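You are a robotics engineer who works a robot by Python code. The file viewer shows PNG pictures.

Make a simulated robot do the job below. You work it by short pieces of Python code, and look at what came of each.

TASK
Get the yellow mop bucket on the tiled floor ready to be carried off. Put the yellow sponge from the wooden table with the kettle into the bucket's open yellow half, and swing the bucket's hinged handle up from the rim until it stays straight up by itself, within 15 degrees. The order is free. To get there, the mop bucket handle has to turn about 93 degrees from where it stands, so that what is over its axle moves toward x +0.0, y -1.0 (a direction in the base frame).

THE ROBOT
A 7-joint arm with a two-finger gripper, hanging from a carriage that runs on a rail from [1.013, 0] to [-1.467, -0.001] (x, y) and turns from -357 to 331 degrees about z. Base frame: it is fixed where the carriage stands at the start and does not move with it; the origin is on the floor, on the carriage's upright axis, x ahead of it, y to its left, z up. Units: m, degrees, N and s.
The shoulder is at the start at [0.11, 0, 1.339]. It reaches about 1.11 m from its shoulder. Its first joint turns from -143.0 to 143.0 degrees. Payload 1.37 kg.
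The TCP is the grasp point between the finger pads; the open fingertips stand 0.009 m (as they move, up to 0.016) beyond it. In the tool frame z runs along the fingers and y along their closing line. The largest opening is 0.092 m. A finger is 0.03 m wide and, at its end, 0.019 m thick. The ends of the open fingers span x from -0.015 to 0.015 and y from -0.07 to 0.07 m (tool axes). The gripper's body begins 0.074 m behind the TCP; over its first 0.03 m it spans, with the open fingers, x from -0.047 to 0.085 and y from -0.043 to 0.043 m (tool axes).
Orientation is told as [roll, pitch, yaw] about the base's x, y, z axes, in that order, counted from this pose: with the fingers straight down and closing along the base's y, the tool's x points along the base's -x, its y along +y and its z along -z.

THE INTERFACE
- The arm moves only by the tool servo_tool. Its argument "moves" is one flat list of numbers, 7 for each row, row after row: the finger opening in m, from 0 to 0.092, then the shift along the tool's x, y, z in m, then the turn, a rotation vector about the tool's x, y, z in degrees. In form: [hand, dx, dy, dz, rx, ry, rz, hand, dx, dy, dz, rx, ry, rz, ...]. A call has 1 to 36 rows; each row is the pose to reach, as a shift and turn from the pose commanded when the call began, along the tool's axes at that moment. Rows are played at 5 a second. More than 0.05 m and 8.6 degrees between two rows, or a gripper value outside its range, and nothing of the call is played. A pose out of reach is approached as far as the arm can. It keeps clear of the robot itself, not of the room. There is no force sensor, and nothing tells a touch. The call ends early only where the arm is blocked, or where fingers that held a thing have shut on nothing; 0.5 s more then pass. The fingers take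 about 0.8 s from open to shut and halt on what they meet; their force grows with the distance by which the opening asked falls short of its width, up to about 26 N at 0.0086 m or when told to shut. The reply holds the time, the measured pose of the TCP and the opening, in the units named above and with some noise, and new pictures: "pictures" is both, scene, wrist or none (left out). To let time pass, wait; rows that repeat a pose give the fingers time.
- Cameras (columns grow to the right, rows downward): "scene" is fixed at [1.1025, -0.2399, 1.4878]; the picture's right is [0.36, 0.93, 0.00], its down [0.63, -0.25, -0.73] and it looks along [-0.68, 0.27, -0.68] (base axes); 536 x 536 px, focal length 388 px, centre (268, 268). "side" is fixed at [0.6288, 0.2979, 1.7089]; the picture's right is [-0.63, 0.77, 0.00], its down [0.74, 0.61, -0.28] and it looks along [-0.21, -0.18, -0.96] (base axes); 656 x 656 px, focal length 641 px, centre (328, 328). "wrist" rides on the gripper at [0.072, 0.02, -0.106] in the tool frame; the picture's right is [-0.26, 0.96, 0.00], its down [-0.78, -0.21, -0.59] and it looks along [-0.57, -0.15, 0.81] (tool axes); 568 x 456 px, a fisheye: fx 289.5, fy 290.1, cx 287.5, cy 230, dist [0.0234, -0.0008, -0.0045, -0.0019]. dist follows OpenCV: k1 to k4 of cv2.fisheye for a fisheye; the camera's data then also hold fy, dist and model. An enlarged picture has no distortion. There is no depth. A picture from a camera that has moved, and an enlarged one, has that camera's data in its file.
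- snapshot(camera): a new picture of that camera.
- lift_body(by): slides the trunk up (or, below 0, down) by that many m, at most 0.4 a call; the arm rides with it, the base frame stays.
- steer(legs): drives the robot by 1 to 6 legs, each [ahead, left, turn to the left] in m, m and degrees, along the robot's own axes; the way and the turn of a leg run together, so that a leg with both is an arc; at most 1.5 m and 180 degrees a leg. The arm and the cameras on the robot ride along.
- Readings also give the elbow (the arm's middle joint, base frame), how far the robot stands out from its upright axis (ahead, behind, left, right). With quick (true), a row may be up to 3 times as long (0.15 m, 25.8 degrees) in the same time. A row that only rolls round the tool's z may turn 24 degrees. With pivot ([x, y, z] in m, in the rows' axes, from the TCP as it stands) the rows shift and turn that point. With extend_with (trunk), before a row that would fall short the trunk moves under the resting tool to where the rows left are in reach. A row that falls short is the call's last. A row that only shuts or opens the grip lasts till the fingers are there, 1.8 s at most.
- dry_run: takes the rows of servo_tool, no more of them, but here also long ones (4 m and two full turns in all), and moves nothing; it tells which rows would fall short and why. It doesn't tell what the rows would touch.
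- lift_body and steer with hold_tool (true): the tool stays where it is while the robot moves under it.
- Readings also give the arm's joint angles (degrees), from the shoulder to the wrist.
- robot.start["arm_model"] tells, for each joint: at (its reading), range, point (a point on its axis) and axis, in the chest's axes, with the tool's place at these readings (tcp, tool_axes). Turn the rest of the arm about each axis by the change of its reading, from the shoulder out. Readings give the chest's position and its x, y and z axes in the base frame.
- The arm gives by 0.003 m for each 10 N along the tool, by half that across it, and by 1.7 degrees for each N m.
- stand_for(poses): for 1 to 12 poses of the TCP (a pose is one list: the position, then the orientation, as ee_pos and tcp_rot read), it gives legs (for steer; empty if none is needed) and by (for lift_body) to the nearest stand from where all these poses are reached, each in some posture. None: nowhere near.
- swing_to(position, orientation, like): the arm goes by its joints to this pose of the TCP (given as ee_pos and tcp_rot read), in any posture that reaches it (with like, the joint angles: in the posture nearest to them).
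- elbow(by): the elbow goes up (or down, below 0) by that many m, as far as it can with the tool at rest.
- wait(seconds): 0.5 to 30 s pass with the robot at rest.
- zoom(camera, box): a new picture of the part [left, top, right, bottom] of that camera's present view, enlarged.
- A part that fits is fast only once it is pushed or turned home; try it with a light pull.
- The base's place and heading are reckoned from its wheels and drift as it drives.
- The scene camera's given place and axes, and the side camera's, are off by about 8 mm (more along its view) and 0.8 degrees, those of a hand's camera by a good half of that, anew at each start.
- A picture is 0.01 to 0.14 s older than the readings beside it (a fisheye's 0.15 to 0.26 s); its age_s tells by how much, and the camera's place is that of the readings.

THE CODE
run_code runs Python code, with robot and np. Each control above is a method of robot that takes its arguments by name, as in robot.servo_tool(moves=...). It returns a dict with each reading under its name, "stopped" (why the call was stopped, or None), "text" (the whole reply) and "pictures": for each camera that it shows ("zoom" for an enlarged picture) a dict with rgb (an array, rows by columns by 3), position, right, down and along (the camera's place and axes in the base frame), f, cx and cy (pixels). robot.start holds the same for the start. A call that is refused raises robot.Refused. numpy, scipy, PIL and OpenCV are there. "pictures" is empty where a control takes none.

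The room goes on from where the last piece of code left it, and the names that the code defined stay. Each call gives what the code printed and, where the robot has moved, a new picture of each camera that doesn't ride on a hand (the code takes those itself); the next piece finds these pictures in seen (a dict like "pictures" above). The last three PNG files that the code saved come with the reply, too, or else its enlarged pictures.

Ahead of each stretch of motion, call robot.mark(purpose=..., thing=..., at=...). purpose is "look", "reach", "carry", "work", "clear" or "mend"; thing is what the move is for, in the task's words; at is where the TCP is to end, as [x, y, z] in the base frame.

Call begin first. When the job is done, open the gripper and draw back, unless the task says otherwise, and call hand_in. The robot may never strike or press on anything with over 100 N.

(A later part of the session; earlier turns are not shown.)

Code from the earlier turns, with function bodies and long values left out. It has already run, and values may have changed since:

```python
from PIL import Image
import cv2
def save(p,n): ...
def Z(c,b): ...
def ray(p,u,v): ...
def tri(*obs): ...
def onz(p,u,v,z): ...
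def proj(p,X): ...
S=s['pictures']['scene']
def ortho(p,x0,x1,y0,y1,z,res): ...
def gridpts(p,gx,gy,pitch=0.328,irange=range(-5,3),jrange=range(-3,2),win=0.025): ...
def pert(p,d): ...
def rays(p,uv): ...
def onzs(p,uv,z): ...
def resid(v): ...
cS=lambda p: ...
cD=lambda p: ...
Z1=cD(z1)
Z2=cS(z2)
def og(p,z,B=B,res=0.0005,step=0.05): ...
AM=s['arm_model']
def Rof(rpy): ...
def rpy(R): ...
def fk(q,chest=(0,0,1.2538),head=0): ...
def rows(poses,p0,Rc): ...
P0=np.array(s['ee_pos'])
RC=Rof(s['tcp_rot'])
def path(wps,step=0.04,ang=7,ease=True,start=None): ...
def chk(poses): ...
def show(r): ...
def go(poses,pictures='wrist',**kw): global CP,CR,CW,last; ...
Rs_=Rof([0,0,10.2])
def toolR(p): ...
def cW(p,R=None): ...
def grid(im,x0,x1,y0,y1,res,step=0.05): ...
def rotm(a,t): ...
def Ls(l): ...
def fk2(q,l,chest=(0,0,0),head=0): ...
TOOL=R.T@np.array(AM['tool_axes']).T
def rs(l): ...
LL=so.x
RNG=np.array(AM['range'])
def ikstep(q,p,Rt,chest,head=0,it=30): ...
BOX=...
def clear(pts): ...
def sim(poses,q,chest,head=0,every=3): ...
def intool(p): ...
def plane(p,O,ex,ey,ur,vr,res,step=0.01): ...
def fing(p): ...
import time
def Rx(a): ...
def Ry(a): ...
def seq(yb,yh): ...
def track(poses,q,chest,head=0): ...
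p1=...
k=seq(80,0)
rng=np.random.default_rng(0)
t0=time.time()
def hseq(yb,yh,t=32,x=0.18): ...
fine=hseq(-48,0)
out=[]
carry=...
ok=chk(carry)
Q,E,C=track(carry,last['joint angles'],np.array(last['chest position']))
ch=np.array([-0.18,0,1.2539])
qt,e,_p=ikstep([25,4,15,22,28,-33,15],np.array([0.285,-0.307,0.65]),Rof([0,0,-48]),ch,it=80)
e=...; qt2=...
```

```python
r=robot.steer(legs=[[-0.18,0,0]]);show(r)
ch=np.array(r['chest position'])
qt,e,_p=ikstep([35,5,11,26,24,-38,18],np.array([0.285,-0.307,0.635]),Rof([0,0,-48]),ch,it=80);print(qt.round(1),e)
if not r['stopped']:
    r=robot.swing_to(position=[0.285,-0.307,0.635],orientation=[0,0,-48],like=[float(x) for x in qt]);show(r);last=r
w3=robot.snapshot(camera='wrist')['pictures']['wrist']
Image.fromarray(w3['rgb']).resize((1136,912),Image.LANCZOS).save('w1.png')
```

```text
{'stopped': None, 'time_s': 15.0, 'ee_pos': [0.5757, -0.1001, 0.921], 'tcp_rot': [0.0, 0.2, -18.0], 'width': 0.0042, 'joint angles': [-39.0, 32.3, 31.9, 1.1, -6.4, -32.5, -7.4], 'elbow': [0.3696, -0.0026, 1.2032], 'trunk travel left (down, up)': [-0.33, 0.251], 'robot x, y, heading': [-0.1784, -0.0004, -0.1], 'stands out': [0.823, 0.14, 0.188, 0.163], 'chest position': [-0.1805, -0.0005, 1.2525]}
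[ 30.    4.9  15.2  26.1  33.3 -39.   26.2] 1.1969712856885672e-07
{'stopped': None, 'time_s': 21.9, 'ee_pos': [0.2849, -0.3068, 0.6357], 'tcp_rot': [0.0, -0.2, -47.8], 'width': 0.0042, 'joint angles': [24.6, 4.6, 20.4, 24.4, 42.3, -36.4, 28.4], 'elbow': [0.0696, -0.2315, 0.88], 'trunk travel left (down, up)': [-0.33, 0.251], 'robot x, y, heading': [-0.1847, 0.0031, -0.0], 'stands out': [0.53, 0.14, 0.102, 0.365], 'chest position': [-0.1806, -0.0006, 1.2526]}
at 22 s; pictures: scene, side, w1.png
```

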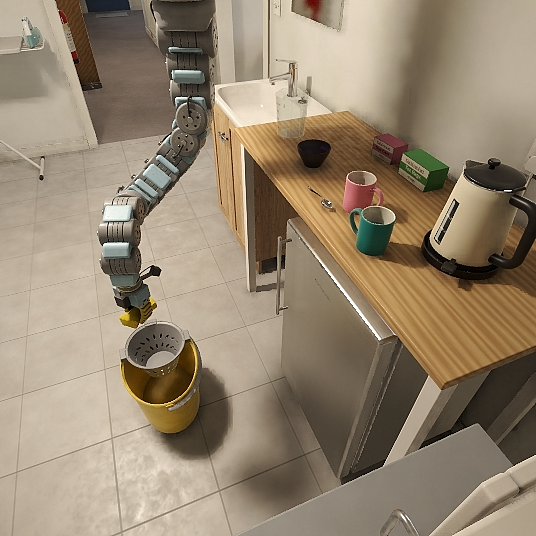

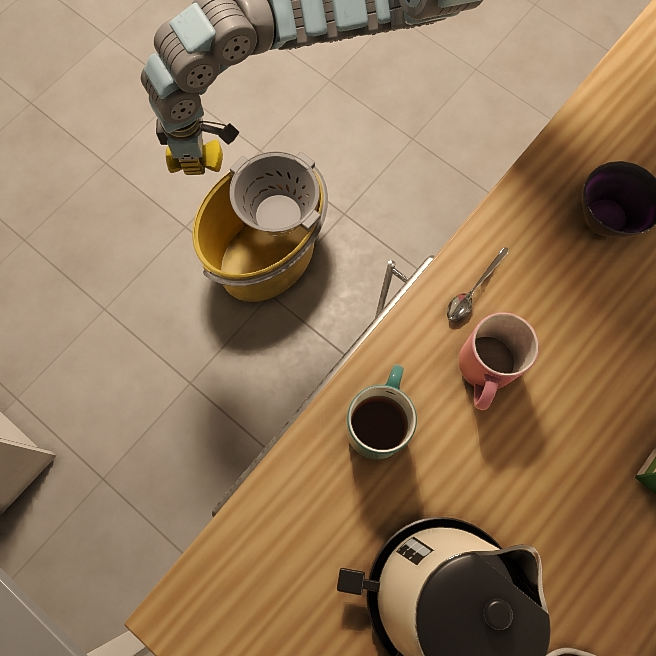

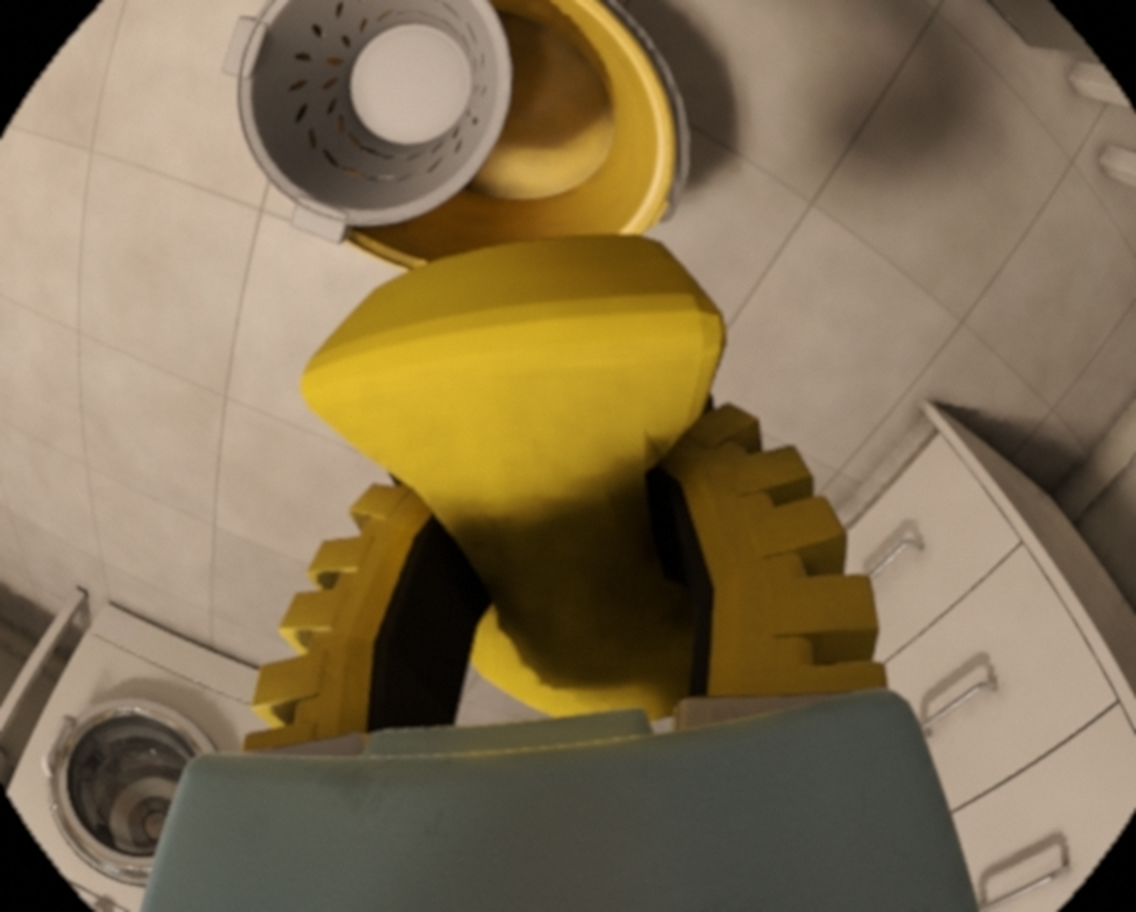

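```python
hD=Z('side',[130,70,250,190]);hS=Z('scene',[85,235,185,335]);pose3=(np.array(last['ee_pos']),Rof(last['tcp_rot']))
r=robot.lift_body(by=-0.3);show(r);last=r
w4=robot.snapshot(camera='wrist')['pictures']['wrist']
Image.fromarray(w4['rgb']).resize((1136,912),Image.LANCZOS).save('w1.png')
Image.fromarray(np.hstack([hD['rgb'],cv2.resize(hS['rgb'],(656,656))])).save('g.png')
Image.fromarray(np.vstack([og(cW(w3),0.265),og(cW(w4),0.265)])).save('a.png')
```

```text
{'stopped': None, 'time_s': 26.1, 'ee_pos': [0.285, -0.3075, 0.3348], 'tcp_rot': [0.0, -0.1, -47.8], 'width': 0.0042, 'joint angles': [25.2, 4.6, 20.0, 24.5, 41.4, -36.6, 28.0], 'elbow': [0.0699, -0.2307, 0.5776], 'trunk travel left (down, up)': [-0.03, 0.551], 'robot x, y, heading': [-0.1847, 0.0031, -0.0], 'stands out': [0.529, 0.14, 0.103, 0.366], 'chest position': [-0.1801, -0.0002, 0.9528]}
at 26 s; pictures: scene, side, w1.png, g.png, a.png
```

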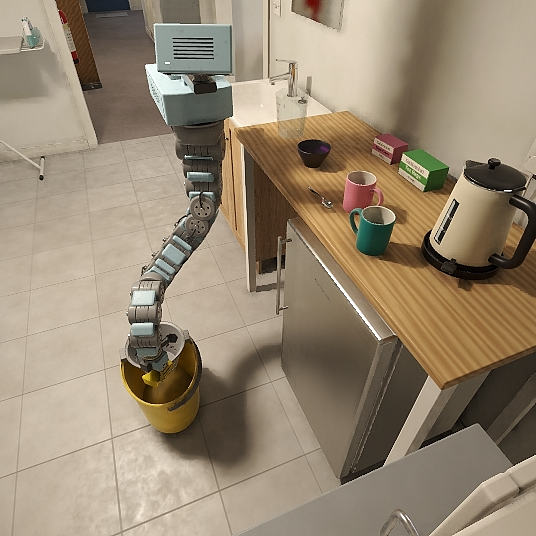

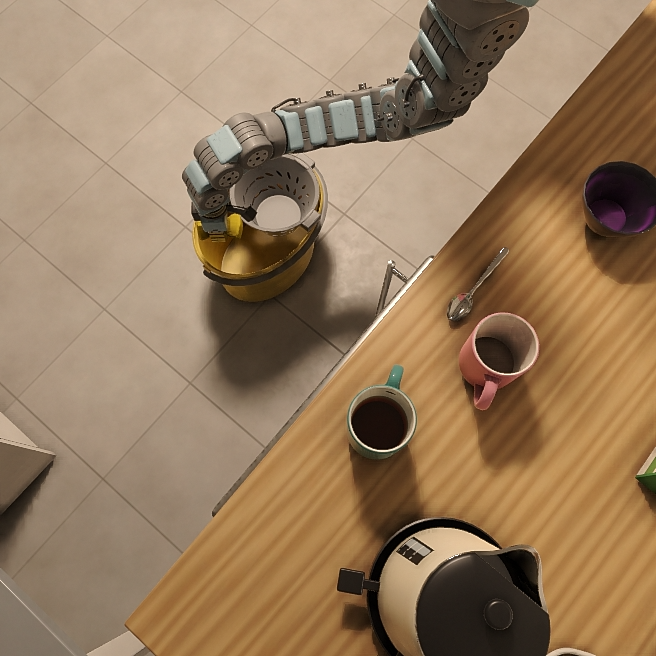

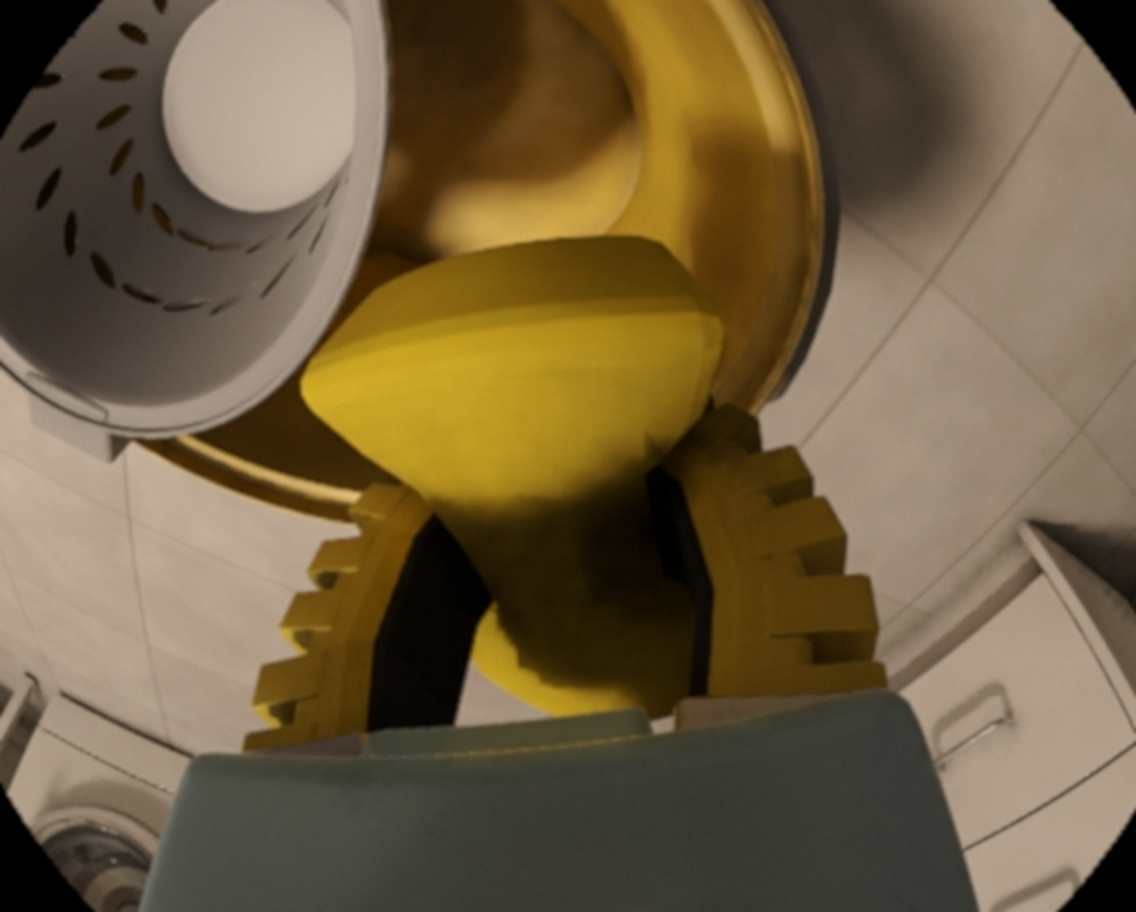

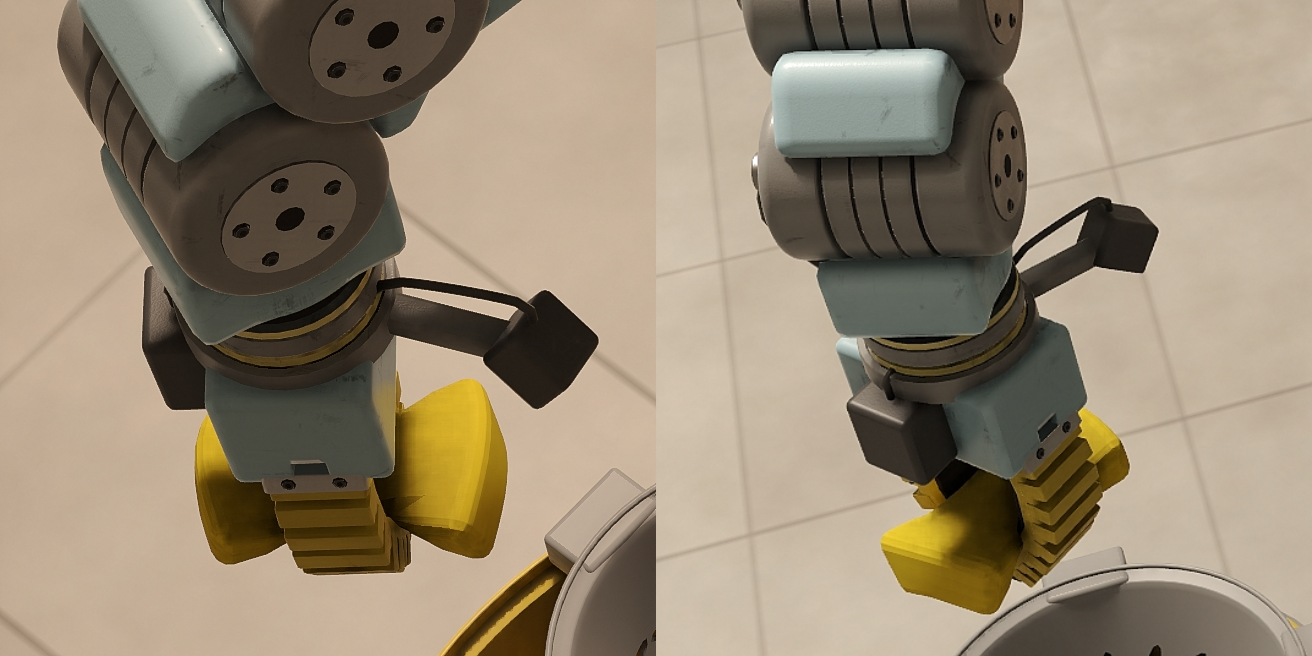

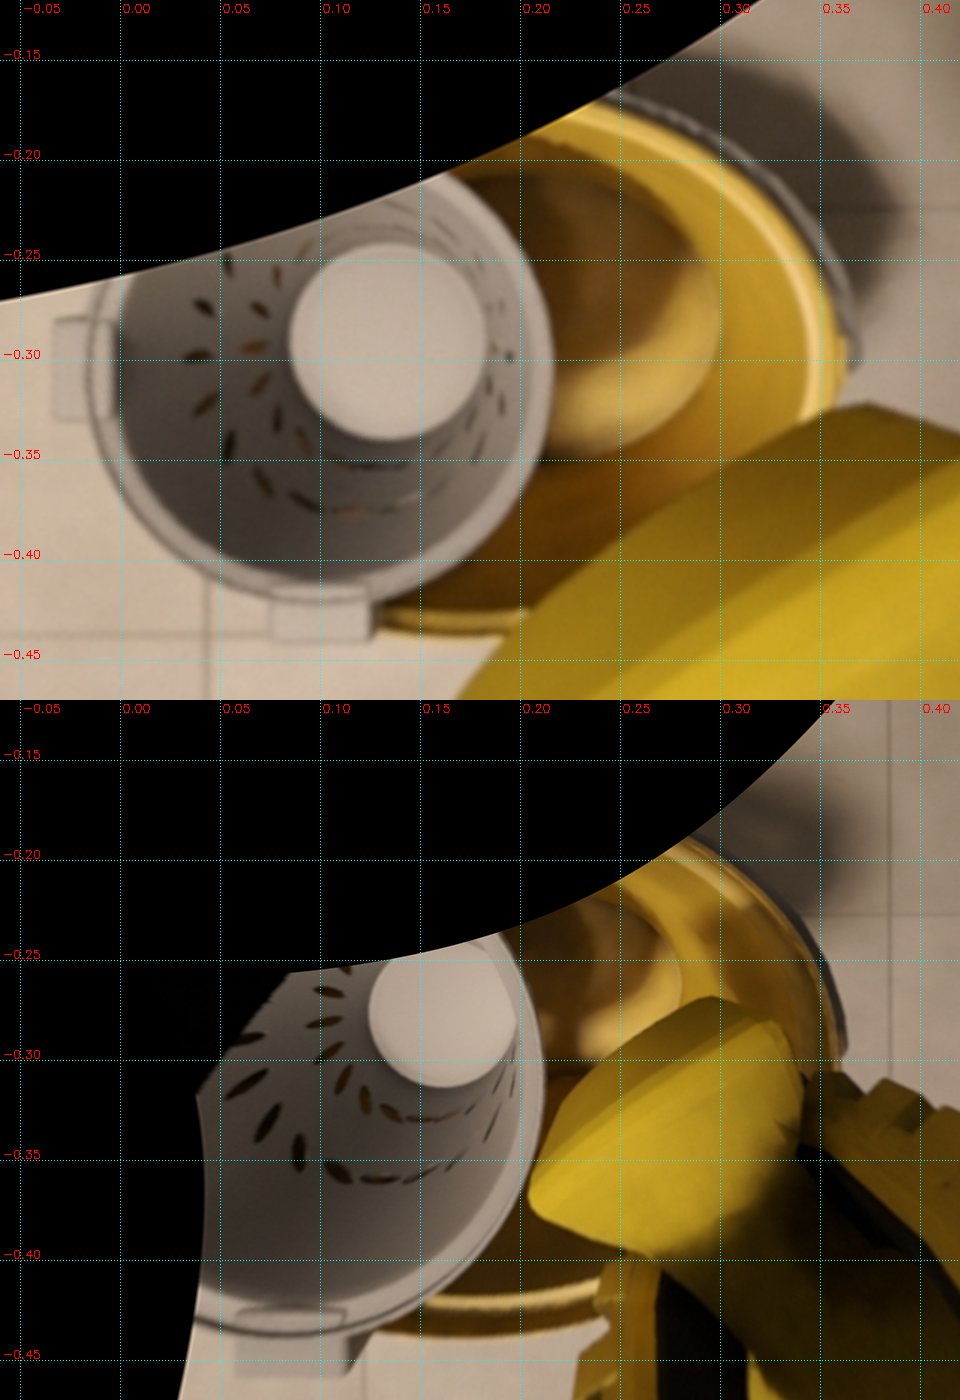

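```python
k_=536/656
def tt(a,b):
    X,e=tri((cD(hD),*a),(cS(hS),(b[0]-656)*k_,b[1]*k_));return (pose3[1].T@(X-pose3[0])).round(4),(X-pose3[0]).round(4),e
print('screw1',tt((288,484),(1041,453)));print('screw2',tt((341,483),(1066,427)));print('disc centre',tt((290,219),(1008,163)))
print('cam',tt((541,349),(1122,237)));print('body corner',tt((237,478),(1012,477)));print('body corner2',tt((392,474),(1086,397)));print('block',tt((208,342),(980,336)))
print('sponge',tt((490,555),(1120,484)),tt((218,562),(990,611)))
W3,W4=cW(w3),cW(w4)
print('clip',tri((W3,170,120.5),(W4,55.5,230.5)),tri((Z1,192,130),(Z2,85,204)))
print('hinge',tri((W3,334,109.5),(W4,391.5,198)))
for p,uvs in((W3,[(612,130),(590,178),(530,199),(600,70)]),(W4,[(640,150),(610,228),(610,55)])): print('bottom',onzs(p,np.array(uvs)/2,0.008).round(3))
for p,uvs in((W3,[(513,75),(490,160),(430,210),(360,226),(260,165),(240,90)]),(W4,[(393,80),(380,200),(330,330),(250,410),(170,438)])):
    X=onzs(p,np.array(uvs)/2,0.283);A=np.c_[2*X[:,:2],np.ones(len(X))];c=np.linalg.lstsq(A,(X[:,:2]**2).sum(1),rcond=None)[0];print('wringer',c[:2].round(4),np.sqrt(c[2]+c[0]**2+c[1]**2).round(4))
CP=np.array([0.285,-0.307,0.335]);CR=Rof([0,0,-48]);CW=0.0
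Rin=Ry(10)@Rof([0,0,-46])
down=path([(0,[0.280,-0.304,0.28],Rof([0,0,-52])),(0,[0.272,-0.304,0.21],Ry(4)@Rof([0,0,-50])),(0,[0.254,-0.304,0.13],Rin)],step=0.028)
chk(down);print(track(down,last['joint angles'],np.array(last['chest position']))[0].round(0))
```

```text
screw1 (array([-0.0147,  0.0387, -0.0818]), array([0.0383, 0.0153, 0.0819]), [0.0003, 0.0003])
screw2 (array([ 0.002 ,  0.038 , -0.0808]), array([0.0266, 0.0272, 0.0808]), [0.0, 0.0])
disc centre (array([ 0.0135,  0.0349, -0.2145]), array([0.0163, 0.034 , 0.2145]), [0.0001, 0.0001])
cam (array([ 0.0723,  0.0201, -0.1232]), array([-0.034 ,  0.0674,  0.1229]), [0.0009, 0.0009])
body corner (array([-0.0308,  0.0369, -0.0827]), array([0.0478, 0.0022, 0.0828]), [0.0007, 0.0007])
body corner2 (array([ 0.0185,  0.0357, -0.0821]), array([0.0138, 0.0379, 0.082 ]), [0.0003, 0.0003])
block (array([-0.0234,  0.0352, -0.1551]), array([0.0414, 0.0067, 0.1552]), [0.0005, 0.0005])
sponge (array([ 0.0375,  0.0189, -0.0016]), array([-0.0112,  0.0405,  0.0015]), [0.0002, 0.0002]) (array([-0.0527,  0.0262, -0.0157]), array([ 0.0548, -0.0214,  0.0159]), [0.0001, 0.0001])
clip (array([ 0.1303, -0.4283,  0.287 ]), [0.0, 0.0]) (array([ 0.1346, -0.436 ,  0.2864]), [0.0004, 0.0004])
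hinge (array([ 0.3739, -0.3007,  0.2483]), [0.0023, 0.0023])
bottom [[ 0.315 -0.269  0.008]
 [ 0.32  -0.335  0.008]
 [ 0.266 -0.392  0.008]
 [ 0.268 -0.21   0.008]]
bottom [[ 0.313 -0.258  0.008]
 [ 0.322 -0.321  0.008]
 [ 0.261 -0.207  0.008]]
wringer [ 0.1076 -0.3031] 0.1125
wringer [ 0.0993 -0.3025] 0.1179
10 rows, max step 0.0256 2.26
every row is in reach
[[ 25.   5.  19.  25.  41. -37.  30.]
 [ 24.   4.  19.  24.  39. -36.  31.]
 [ 22.   4.  19.  23.  38. -34.  31.]
 [ 19.   4.  19.  21.  37. -33.  29.]
 [ 16.   5.  18.  19.  35. -31.  27.]
 [ 13.   5.  18.  17.  33. -30.  24.]
 [ 10.   6.  18.  14.  31. -28.  20.]
 [  7.   8.  17.  10.  28. -26.  15.]
 [  6.  10.  16.   7.  26. -24.  11.]
 [  6.  11.  15.   4.  23. -22.   8.]]
at 26 s; pictures: scene, side
```

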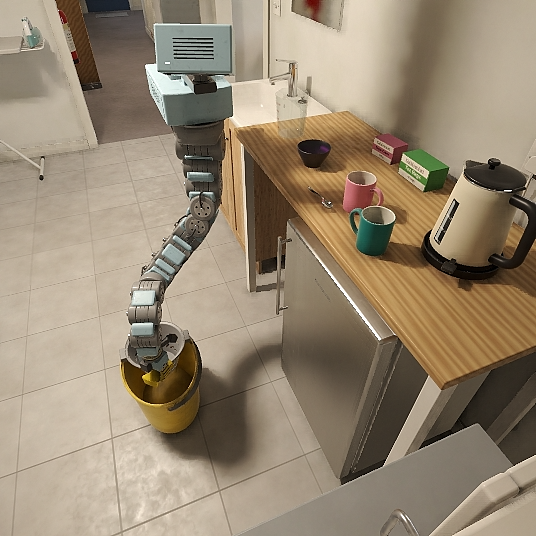

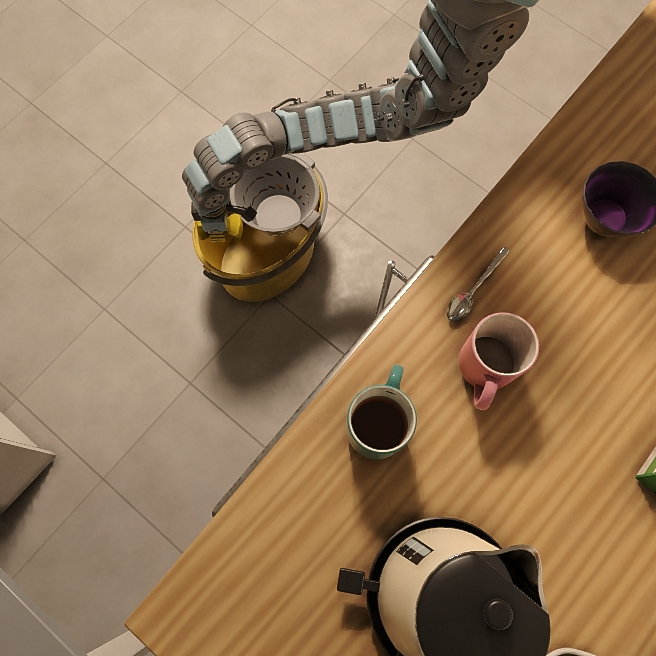

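```python
down=path([(0,[0.282,-0.303,0.285],Rof([0,0,-55])),(0,[0.274,-0.303,0.21],Ry(4)@Rof([0,0,-51])),(0,[0.256,-0.303,0.135],Rin)],step=0.028)
if chk(down):
    robot.mark(purpose='carry',thing='yellow sponge',at=[0.256,-0.303,0.135])
    r=go(down);w5=robot.snapshot(camera='wrist')['pictures']['wrist'];save(w5,'w1')
    a=Z('side',[180,135,350,305]);b=Z('scene',[100,310,230,440]);Image.fromarray(np.hstack([a['rgb'],cv2.resize(b['rgb'],(656,656))])).save('g.png')
```

```text
10 rows, max step 0.025 3.24
every row is in reach
{'stopped': None, 'time_s': 28.6, 'ee_pos': [0.2564, -0.3032, 0.1333], 'tcp_rot': [-7.3, 7.0, -46.7], 'width': 0.0042, 'joint angles': [5.6, 12.1, 15.6, 2.5, 22.7, -20.7, 6.3], 'elbow': [0.1869, -0.1862, 0.5398], "joints allow a turn about the tool's z of": [170.0, -180.0], 'trunk travel left (down, up)': [-0.03, 0.551], 'robot x, y, heading': [-0.1846, 0.0031, -0.0], 'stands out': [0.539, 0.14, 0.1, 0.369], 'chest position': [-0.1813, 0.0001, 0.9538]}
at 29 s; pictures: scene, side, w1.png, g.png
```

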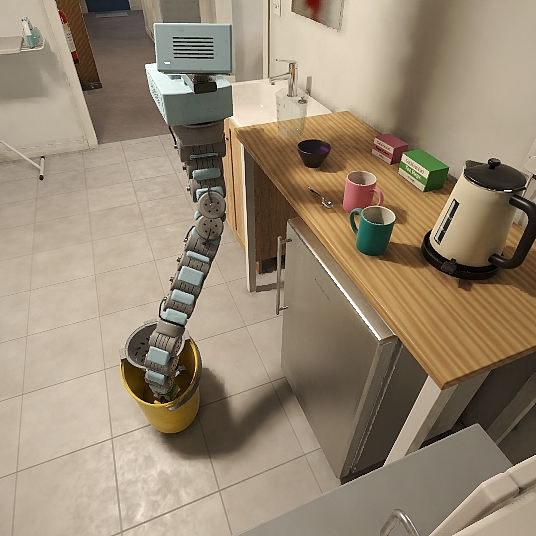

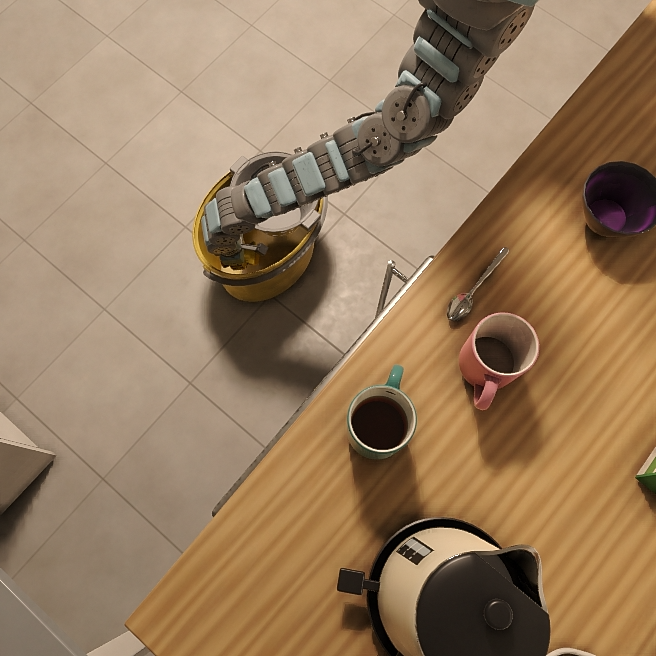

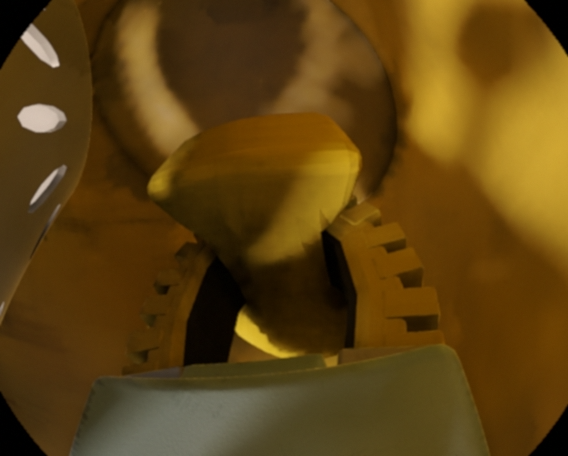

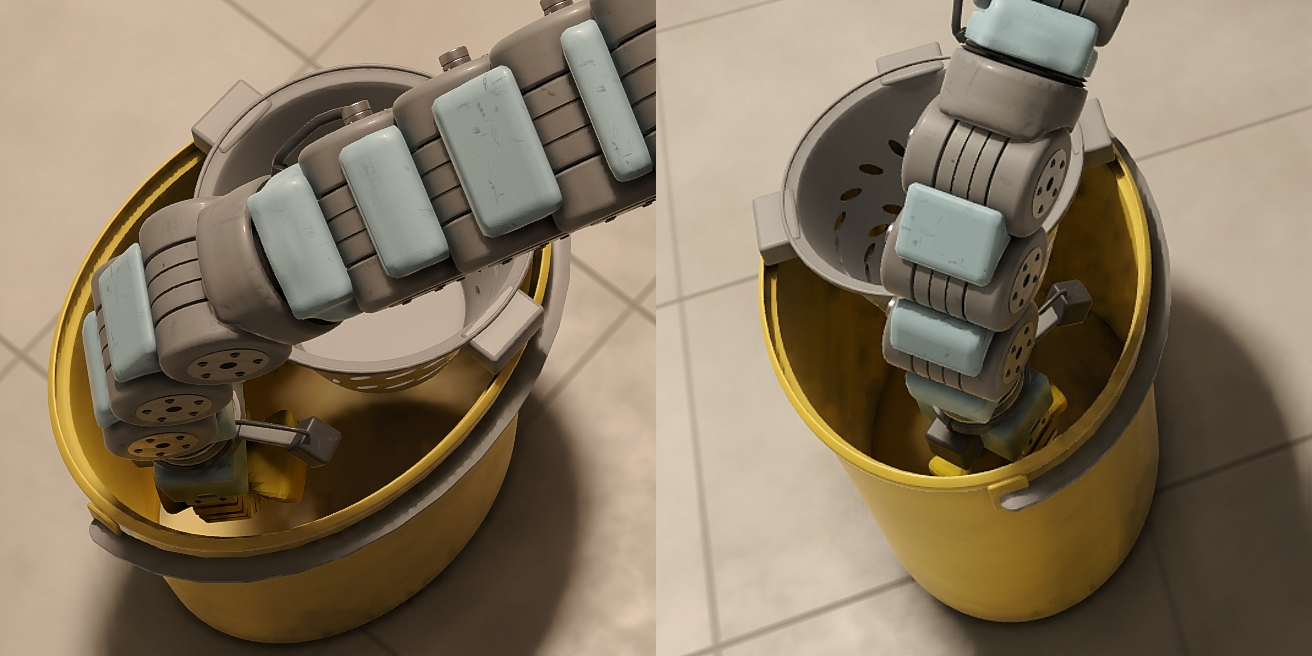

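```python
up=[(0.072,CP,CR)]+path([(0.07,[0.268,-0.303,0.17],Ry(5)@Rof([0,0,-46])),(0.055,[0.281,-0.303,0.21],Rof([0,0,-47]))],step=0.028,start=(0.072,CP,CR))
if chk(up):
    robot.mark(purpose='clear',thing='yellow sponge',at=[0.281,-0.303,0.33])
    r=go(up);w6=robot.snapshot(camera='wrist')['pictures']['wrist'];save(w6,'w1')
    a=Z('side',[180,135,350,305]);b=Z('scene',[100,310,230,440]);Image.fromarray(np.hstack([a['rgb'],cv2.resize(b['rgb'],(656,656))])).save('g.png')
    Image.fromarray(fing(w6)).save('a.png')
```

```text
6 rows, max step 0.0252 3.18
every row is in reach
{'stopped': None, 'time_s': 30.7, 'ee_pos': [0.2812, -0.3042, 0.2079], 'tcp_rot': [-0.1, 0.2, -46.8], 'width': 0.0559, 'joint angles': [1.6, 4.0, 23.8, 14.2, 47.4, -26.4, 20.8], 'elbow': [0.0945, -0.21, 0.5523], "joints allow a turn about the tool's z of": [150.0, -190.0], 'trunk travel left (down, up)': [-0.03, 0.551], 'robot x, y, heading': [-0.1847, 0.0031, -0.0], 'stands out': [0.528, 0.14, 0.1, 0.367], 'chest position': [-0.1815, 0.0, 0.9541]}
at 31 s; pictures: scene, side, w1.png, g.png, a.png
```

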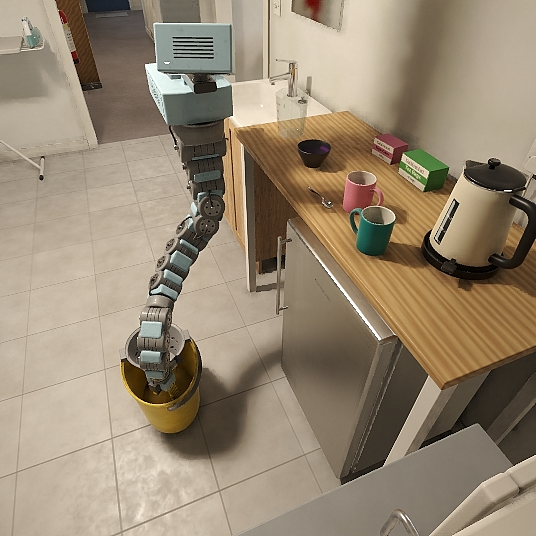

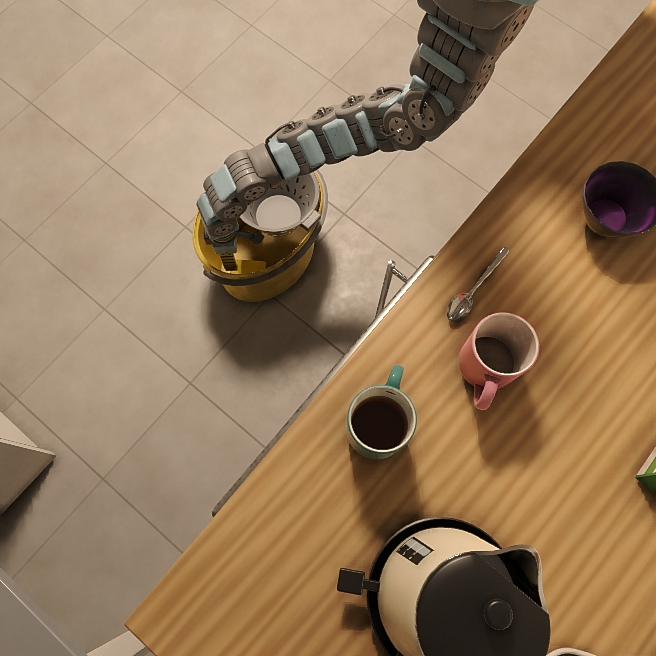

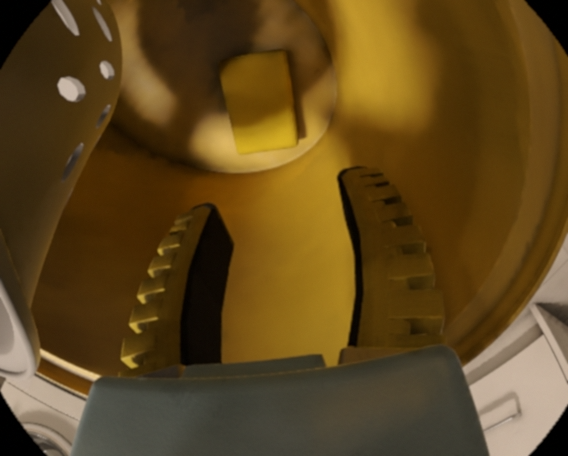

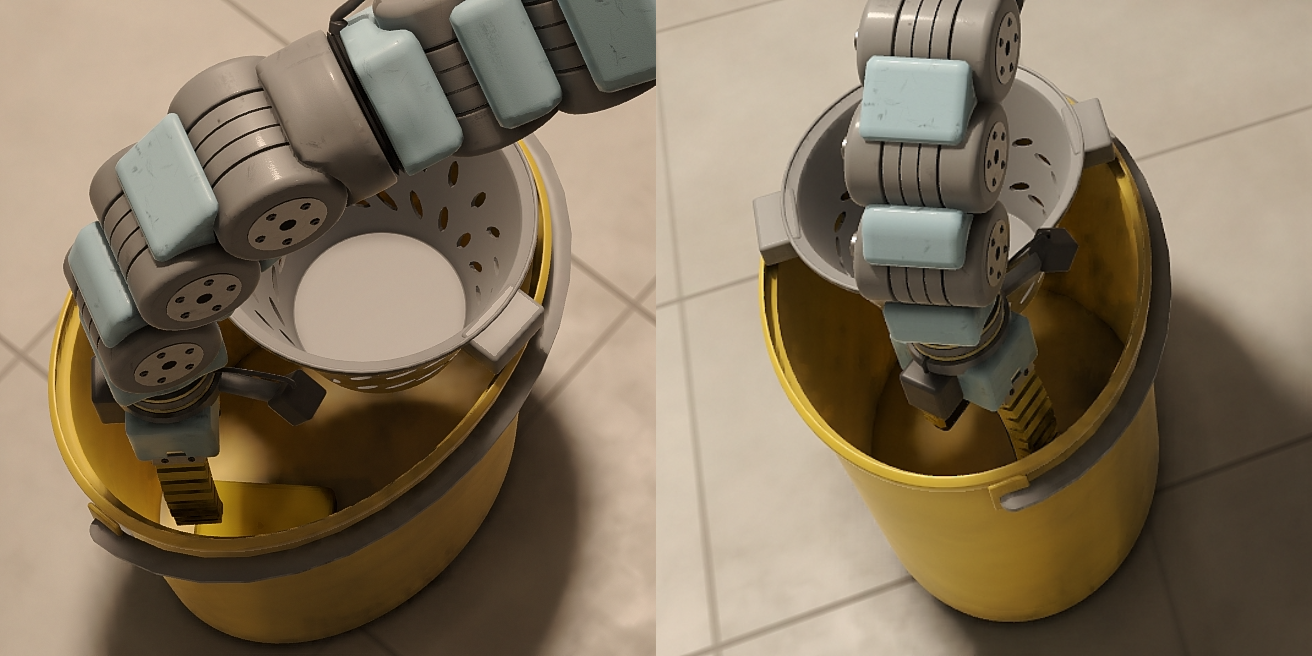

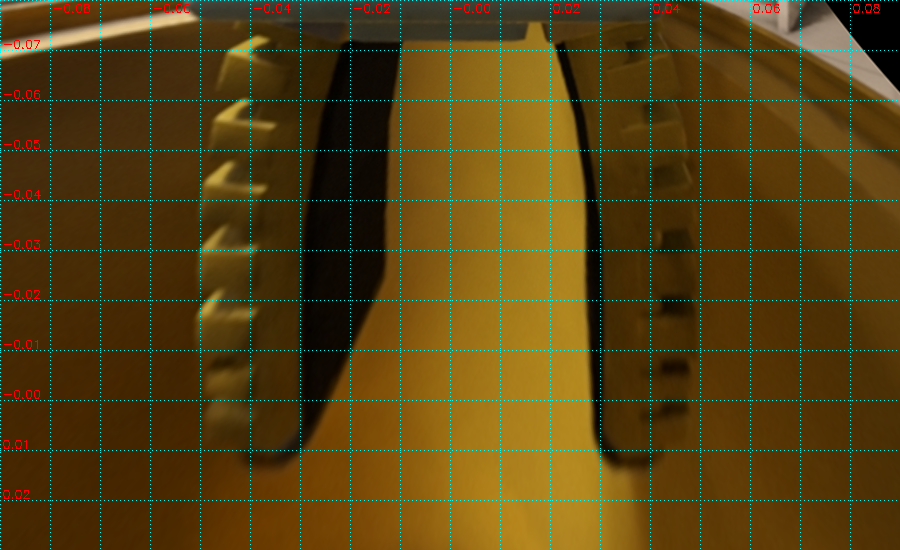

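```python
r=robot.lift_body(by=0.12);show(r);last=r
CP=np.array(r['ee_pos']);CR=Rof([0,0,-47]);CW=0.055
HY,HZ,HX=-0.301,0.245,0.172
th=np.linspace(0,2*np.pi,240)
OB={'rim':np.c_[HX+0.182*np.cos(th),HY+0.133*np.sin(th),np.full(240,0.264)],'wringer':np.c_[0.107+0.112*np.cos(th),HY+0.112*np.sin(th),np.full(240,0.285)],'handle':np.c_[HX+0.2*np.cos(th/2),HY+0.15*np.sin(th/2),HZ-0.009*np.sin(th/2)]}
FP=np.array([[x,sg*y,z] for x in(-0.015,0,0.015) for sg in(-1,1) for y in(0.029,0.039,0.049) for z in np.arange(-0.07,0.015,0.007)])
def fclear(p,R):
    X=FP@R.T+p;return {k:round(float(np.linalg.norm(X[:,None]-o[None],axis=2).min()),3) for k,o in OB.items()}
H=lambda a:Rx(a-90)@Rof([0,0,0])
pre=path([(0.055,[0.245,-0.205,0.325],Rx(-30)@Rof([0,0,-22])),(0.055,[0.207,-0.135,0.295],Rx(-55)@Rof([0,0,-3])),(0.055,[0.2,-0.128,0.27],H(30))],step=0.03,ang=6.5)
chk(pre);Q,E,C=track(pre,last['joint angles'],np.array(last['chest position']))
for (w,p,R),q,e,c in zip(pre,Q,E,C): print(p.round(3),q.round(0),round(e,4),c,fclear(p,R))
print(fclear(np.array([0.2,-0.171,0.245]),H(30)))
```

```text
{'stopped': None, 'time_s': 32.7, 'ee_pos': [0.2806, -0.3054, 0.3289], 'tcp_rot': [0.0, 0.1, -46.7], 'width': 0.0559, 'joint angles': [-1.0, 3.6, 25.0, 13.8, 50.3, -26.0, 21.3], 'elbow': [0.0925, -0.2125, 0.6726], 'trunk travel left (down, up)': [-0.15, 0.431], 'robot x, y, heading': [-0.1847, 0.0031, -0.0], 'stands out': [0.527, 0.14, 0.1, 0.367], 'chest position': [-0.1806, -0.0008, 1.0734]}
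14 rows, max step 0.0179 6.39
every row is in reach
[ 0.279 -0.299  0.329] [ -2.   3.  25.  15.  50. -26.  25.] 0.0 0.18 {'rim': 0.056, 'wringer': 0.035, 'handle': 0.083}
[ 0.275 -0.287  0.329] [ -4.   1.  26.  17.  47. -26.  30.] 0.0 0.18 {'rim': 0.054, 'wringer': 0.035, 'handle': 0.082}
[ 0.27  -0.27   0.328] [ -6.  -1.  26.  19.  43. -27.  36.] 0.0 0.181 {'rim': 0.048, 'wringer': 0.036, 'handle': 0.078}
[ 0.264 -0.254  0.328] [-10.  -2.  26.  21.  38. -27.  41.] 0.0 0.183 {'rim': 0.04, 'wringer': 0.038, 'handle': 0.071}
[ 0.259 -0.238  0.327] [-14.  -3.  26.  22.  32. -28.  45.] 0.0 0.186 {'rim': 0.034, 'wringer': 0.04, 'handle': 0.064}
[ 0.252 -0.222  0.326] [-18.  -4.  25.  23.  27. -29.  48.] 0.0 0.19 {'rim': 0.029, 'wringer': 0.041, 'handle': 0.057}
[ 0.246 -0.207  0.325] [-23.  -5.  24.  23.  21. -31.  51.] 0.0 0.194 {'rim': 0.026, 'wringer': 0.044, 'handle': 0.052}
[ 0.239 -0.192  0.323] [-29.  -5.  23.  24.  16. -32.  53.] 0.0 0.178 {'rim': 0.027, 'wringer': 0.046, 'handle': 0.047}
[ 0.232 -0.176  0.32 ] [-36.  -5.  21.  23.  11. -34.  54.] 0.0 0.15 {'rim': 0.028, 'wringer': 0.049, 'handle': 0.042}
[ 0.224 -0.161  0.314] [-44.  -5.  19.  22.   6. -35.  54.] 0.0 0.125 {'rim': 0.03, 'wringer': 0.051, 'handle': 0.039}
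[ 0.216 -0.147  0.307] [-51.  -4.  17.  21.   2. -36.  54.] 0.0 0.105 {'rim': 0.034, 'wringer': 0.054, 'handle': 0.036}
[ 0.208 -0.136  0.297] [-58.  -3.  15.  18.  -2. -36.  54.] 0.0 0.092 {'rim': 0.039, 'wringer': 0.055, 'handle': 0.034}
[ 0.203 -0.13   0.281] [-63.  -2.  13.  15.  -5. -35.  55.] 0.0 0.092 {'rim': 0.036, 'wringer': 0.052, 'handle': 0.028}
[ 0.2   -0.128  0.27 ] [-65.  -0.  12.  12.  -7. -34.  55.] 0.0 0.087 {'rim': 0.028, 'wringer': 0.05, 'handle': 0.026}
{'rim': 0.012, 'wringer': 0.011, 'handle': 0.011}
at 33 s; pictures: scene, side
```

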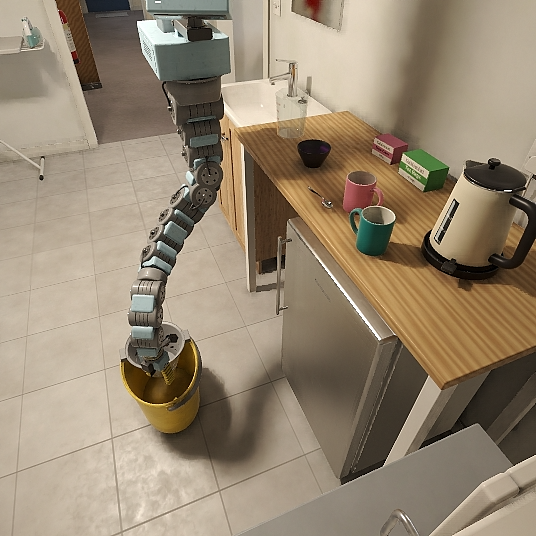

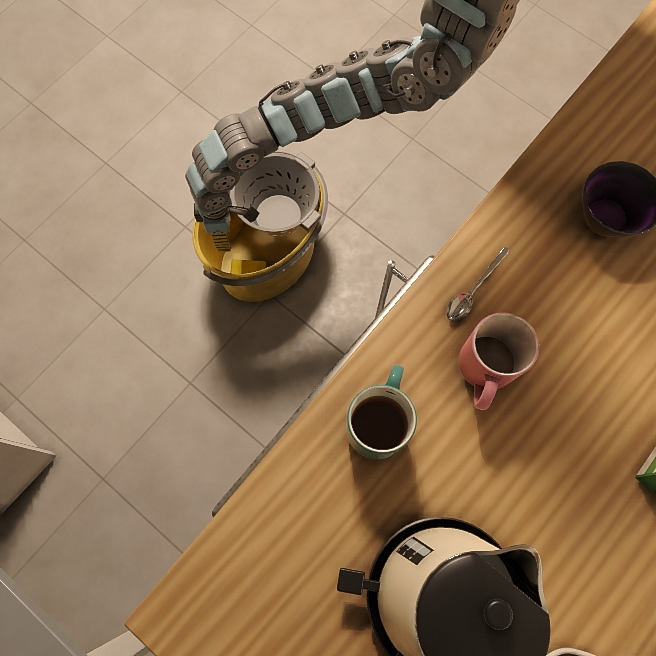

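```python
ch=np.array(last['chest position'])
print(onzs(cS(S),np.array([[282,371],[341,478]]),0.02).round(3),onzs(cS(S),np.array([[249,292],[256,291]]),0).round(3))
for t in(30,35):
  for j3 in(0,12,24):
    P=np.array([0.198,-0.171+0.045*np.cos(np.radians(t)),0.245+0.045*np.sin(np.radians(t))])
    q,e,pts=ikstep([-25-3.3*j3,0,j3,12,-7,-34,55],P,H(t),ch,it=60);print(t,q.round(0),round(e,4),clear(pts));print('   ',pts[[5,9,11,12,13]].round(3).tolist())
save(Z('scene',[230,190,400,400]),'g')
```

```text
[[0.238 0.169 0.02 ]
 [0.715 0.191 0.02 ]] [[-0.287  0.202 -0.   ]
 [-0.281  0.239  0.   ]]
30 [-49.   1.   7.  13. -26. -33.  49.] 0.0 {'table': 0.176, 'fridge': 0.091, 'fhandle': 0.104, 'leg': 0.234}
    [[-0.059, 0.001, 0.805], [0.064, 0.037, 0.544], [0.135, 0.091, 0.481], [0.174, 0.09, 0.427], [0.198, 0.055, 0.375]]
30 [-65.  -0.  12.  12.  -7. -33.  55.] 0.0 {'table': 0.182, 'fridge': 0.091, 'fhandle': 0.101, 'leg': 0.236}
    [[-0.06, -0.008, 0.805], [0.08, 0.025, 0.553], [0.142, 0.086, 0.486], [0.177, 0.088, 0.429], [0.198, 0.055, 0.375]]
30 [-80.  -2.  16.  11.  10. -33.  61.] 0.0 {'table': 0.193, 'fridge': 0.09, 'fhandle': 0.098, 'leg': 0.243}
    [[-0.058, -0.02, 0.807], [0.098, 0.02, 0.563], [0.151, 0.083, 0.49], [0.18, 0.087, 0.431], [0.198, 0.055, 0.375]]
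35 [-46.  -1.   8.  16. -22. -33.  45.] 0.0 {'table': 0.187, 'fridge': 0.106, 'fhandle': 0.103, 'leg': 0.236}
    [[-0.072, -0.015, 0.805], [0.053, 0.01, 0.55], [0.129, 0.07, 0.499], [0.172, 0.073, 0.448], [0.198, 0.043, 0.394]]
35 [-61.  -2.  13.  16.  -4. -34.  53.] 0.0 {'table': 0.196, 'fridge': 0.107, 'fhandle': 0.1, 'leg': 0.242}
    [[-0.07, -0.028, 0.807], [0.074, -0.007, 0.562], [0.138, 0.062, 0.505], [0.175, 0.07, 0.451], [0.198, 0.043, 0.394]]
35 [-75.  -4.  17.  15.  13. -34.  61.] 0.0 {'table': 0.202, 'fridge': 0.106, 'fhandle': 0.096, 'leg': 0.252}
    [[-0.064, -0.042, 0.81], [0.097, -0.015, 0.574], [0.15, 0.058, 0.511], [0.18, 0.069, 0.453], [0.198, 0.043, 0.394]]
at 33 s; pictures: g.png
```

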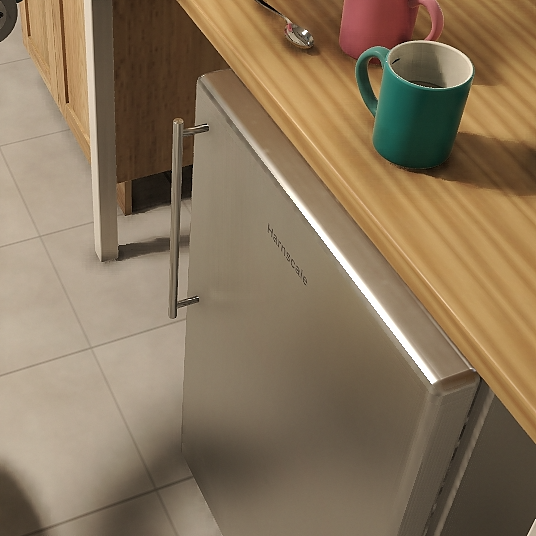

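```python
T=32
pre=path([(0.055,[0.245,-0.205,0.326],Rx(-30)@Rof([0,0,-22])),(0.055,[0.207,-0.139,0.296],Rx(-53)@Rof([0,0,-3])),(0.055,[0.198,-0.133,0.27],H(T))],step=0.03,ang=7)
if chk(pre):
    robot.mark(purpose='reach',thing='mop bucket handle',at=[0.198,-0.171,0.245])
    r=go(pre);w7=robot.snapshot(camera='wrist')['pictures']['wrist'];W7=cW(w7)
def over(p,curves,k=2):
    im=cv2.resize(p['rgb'],None,fx=k,fy=k,interpolation=cv2.INTER_CUBIC)
    for c,col in zip(curves,[(255,0,0),(0,255,0),(0,200,255),(255,0,255)]):
        for u,v in proj(p,c): cv2.circle(im,(int(round(u*k)),int(round(v*k))),1,col,-1)
    return im
Image.fromarray(over(W7,OB.values())).save('w1.png')
def both(n='g'):
    a=Z('side',[190,110,390,310]);b=Z('scene',[110,285,260,435]);Image.fromarray(np.hstack([a['rgb'],cv2.resize(b['rgb'],(656,656))])).save(n+'.png');return a,b
both();
```

```text
13 rows, max step 0.0199 7.0
every row is in reach
{'stopped': None, 'time_s': 36.0, 'ee_pos': [0.1979, -0.133, 0.2706], 'tcp_rot': [-58.0, 0.1, 0.0], 'width': 0.0559, 'joint angles': [-61.4, -1.1, 12.1, 13.4, -8.0, -33.3, 53.6], 'elbow': [0.0655, 0.0011, 0.5705], "joints allow a turn about the tool's z of": [130.0, -250.0], 'trunk travel left (down, up)': [-0.15, 0.431], 'robot x, y, heading': [-0.1847, 0.0031, -0.0], 'stands out': [0.444, 0.14, 0.15, 0.169], 'chest position': [-0.1804, -0.0006, 1.0735]}
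at 36 s; pictures: scene, side, w1.png, g.png
```

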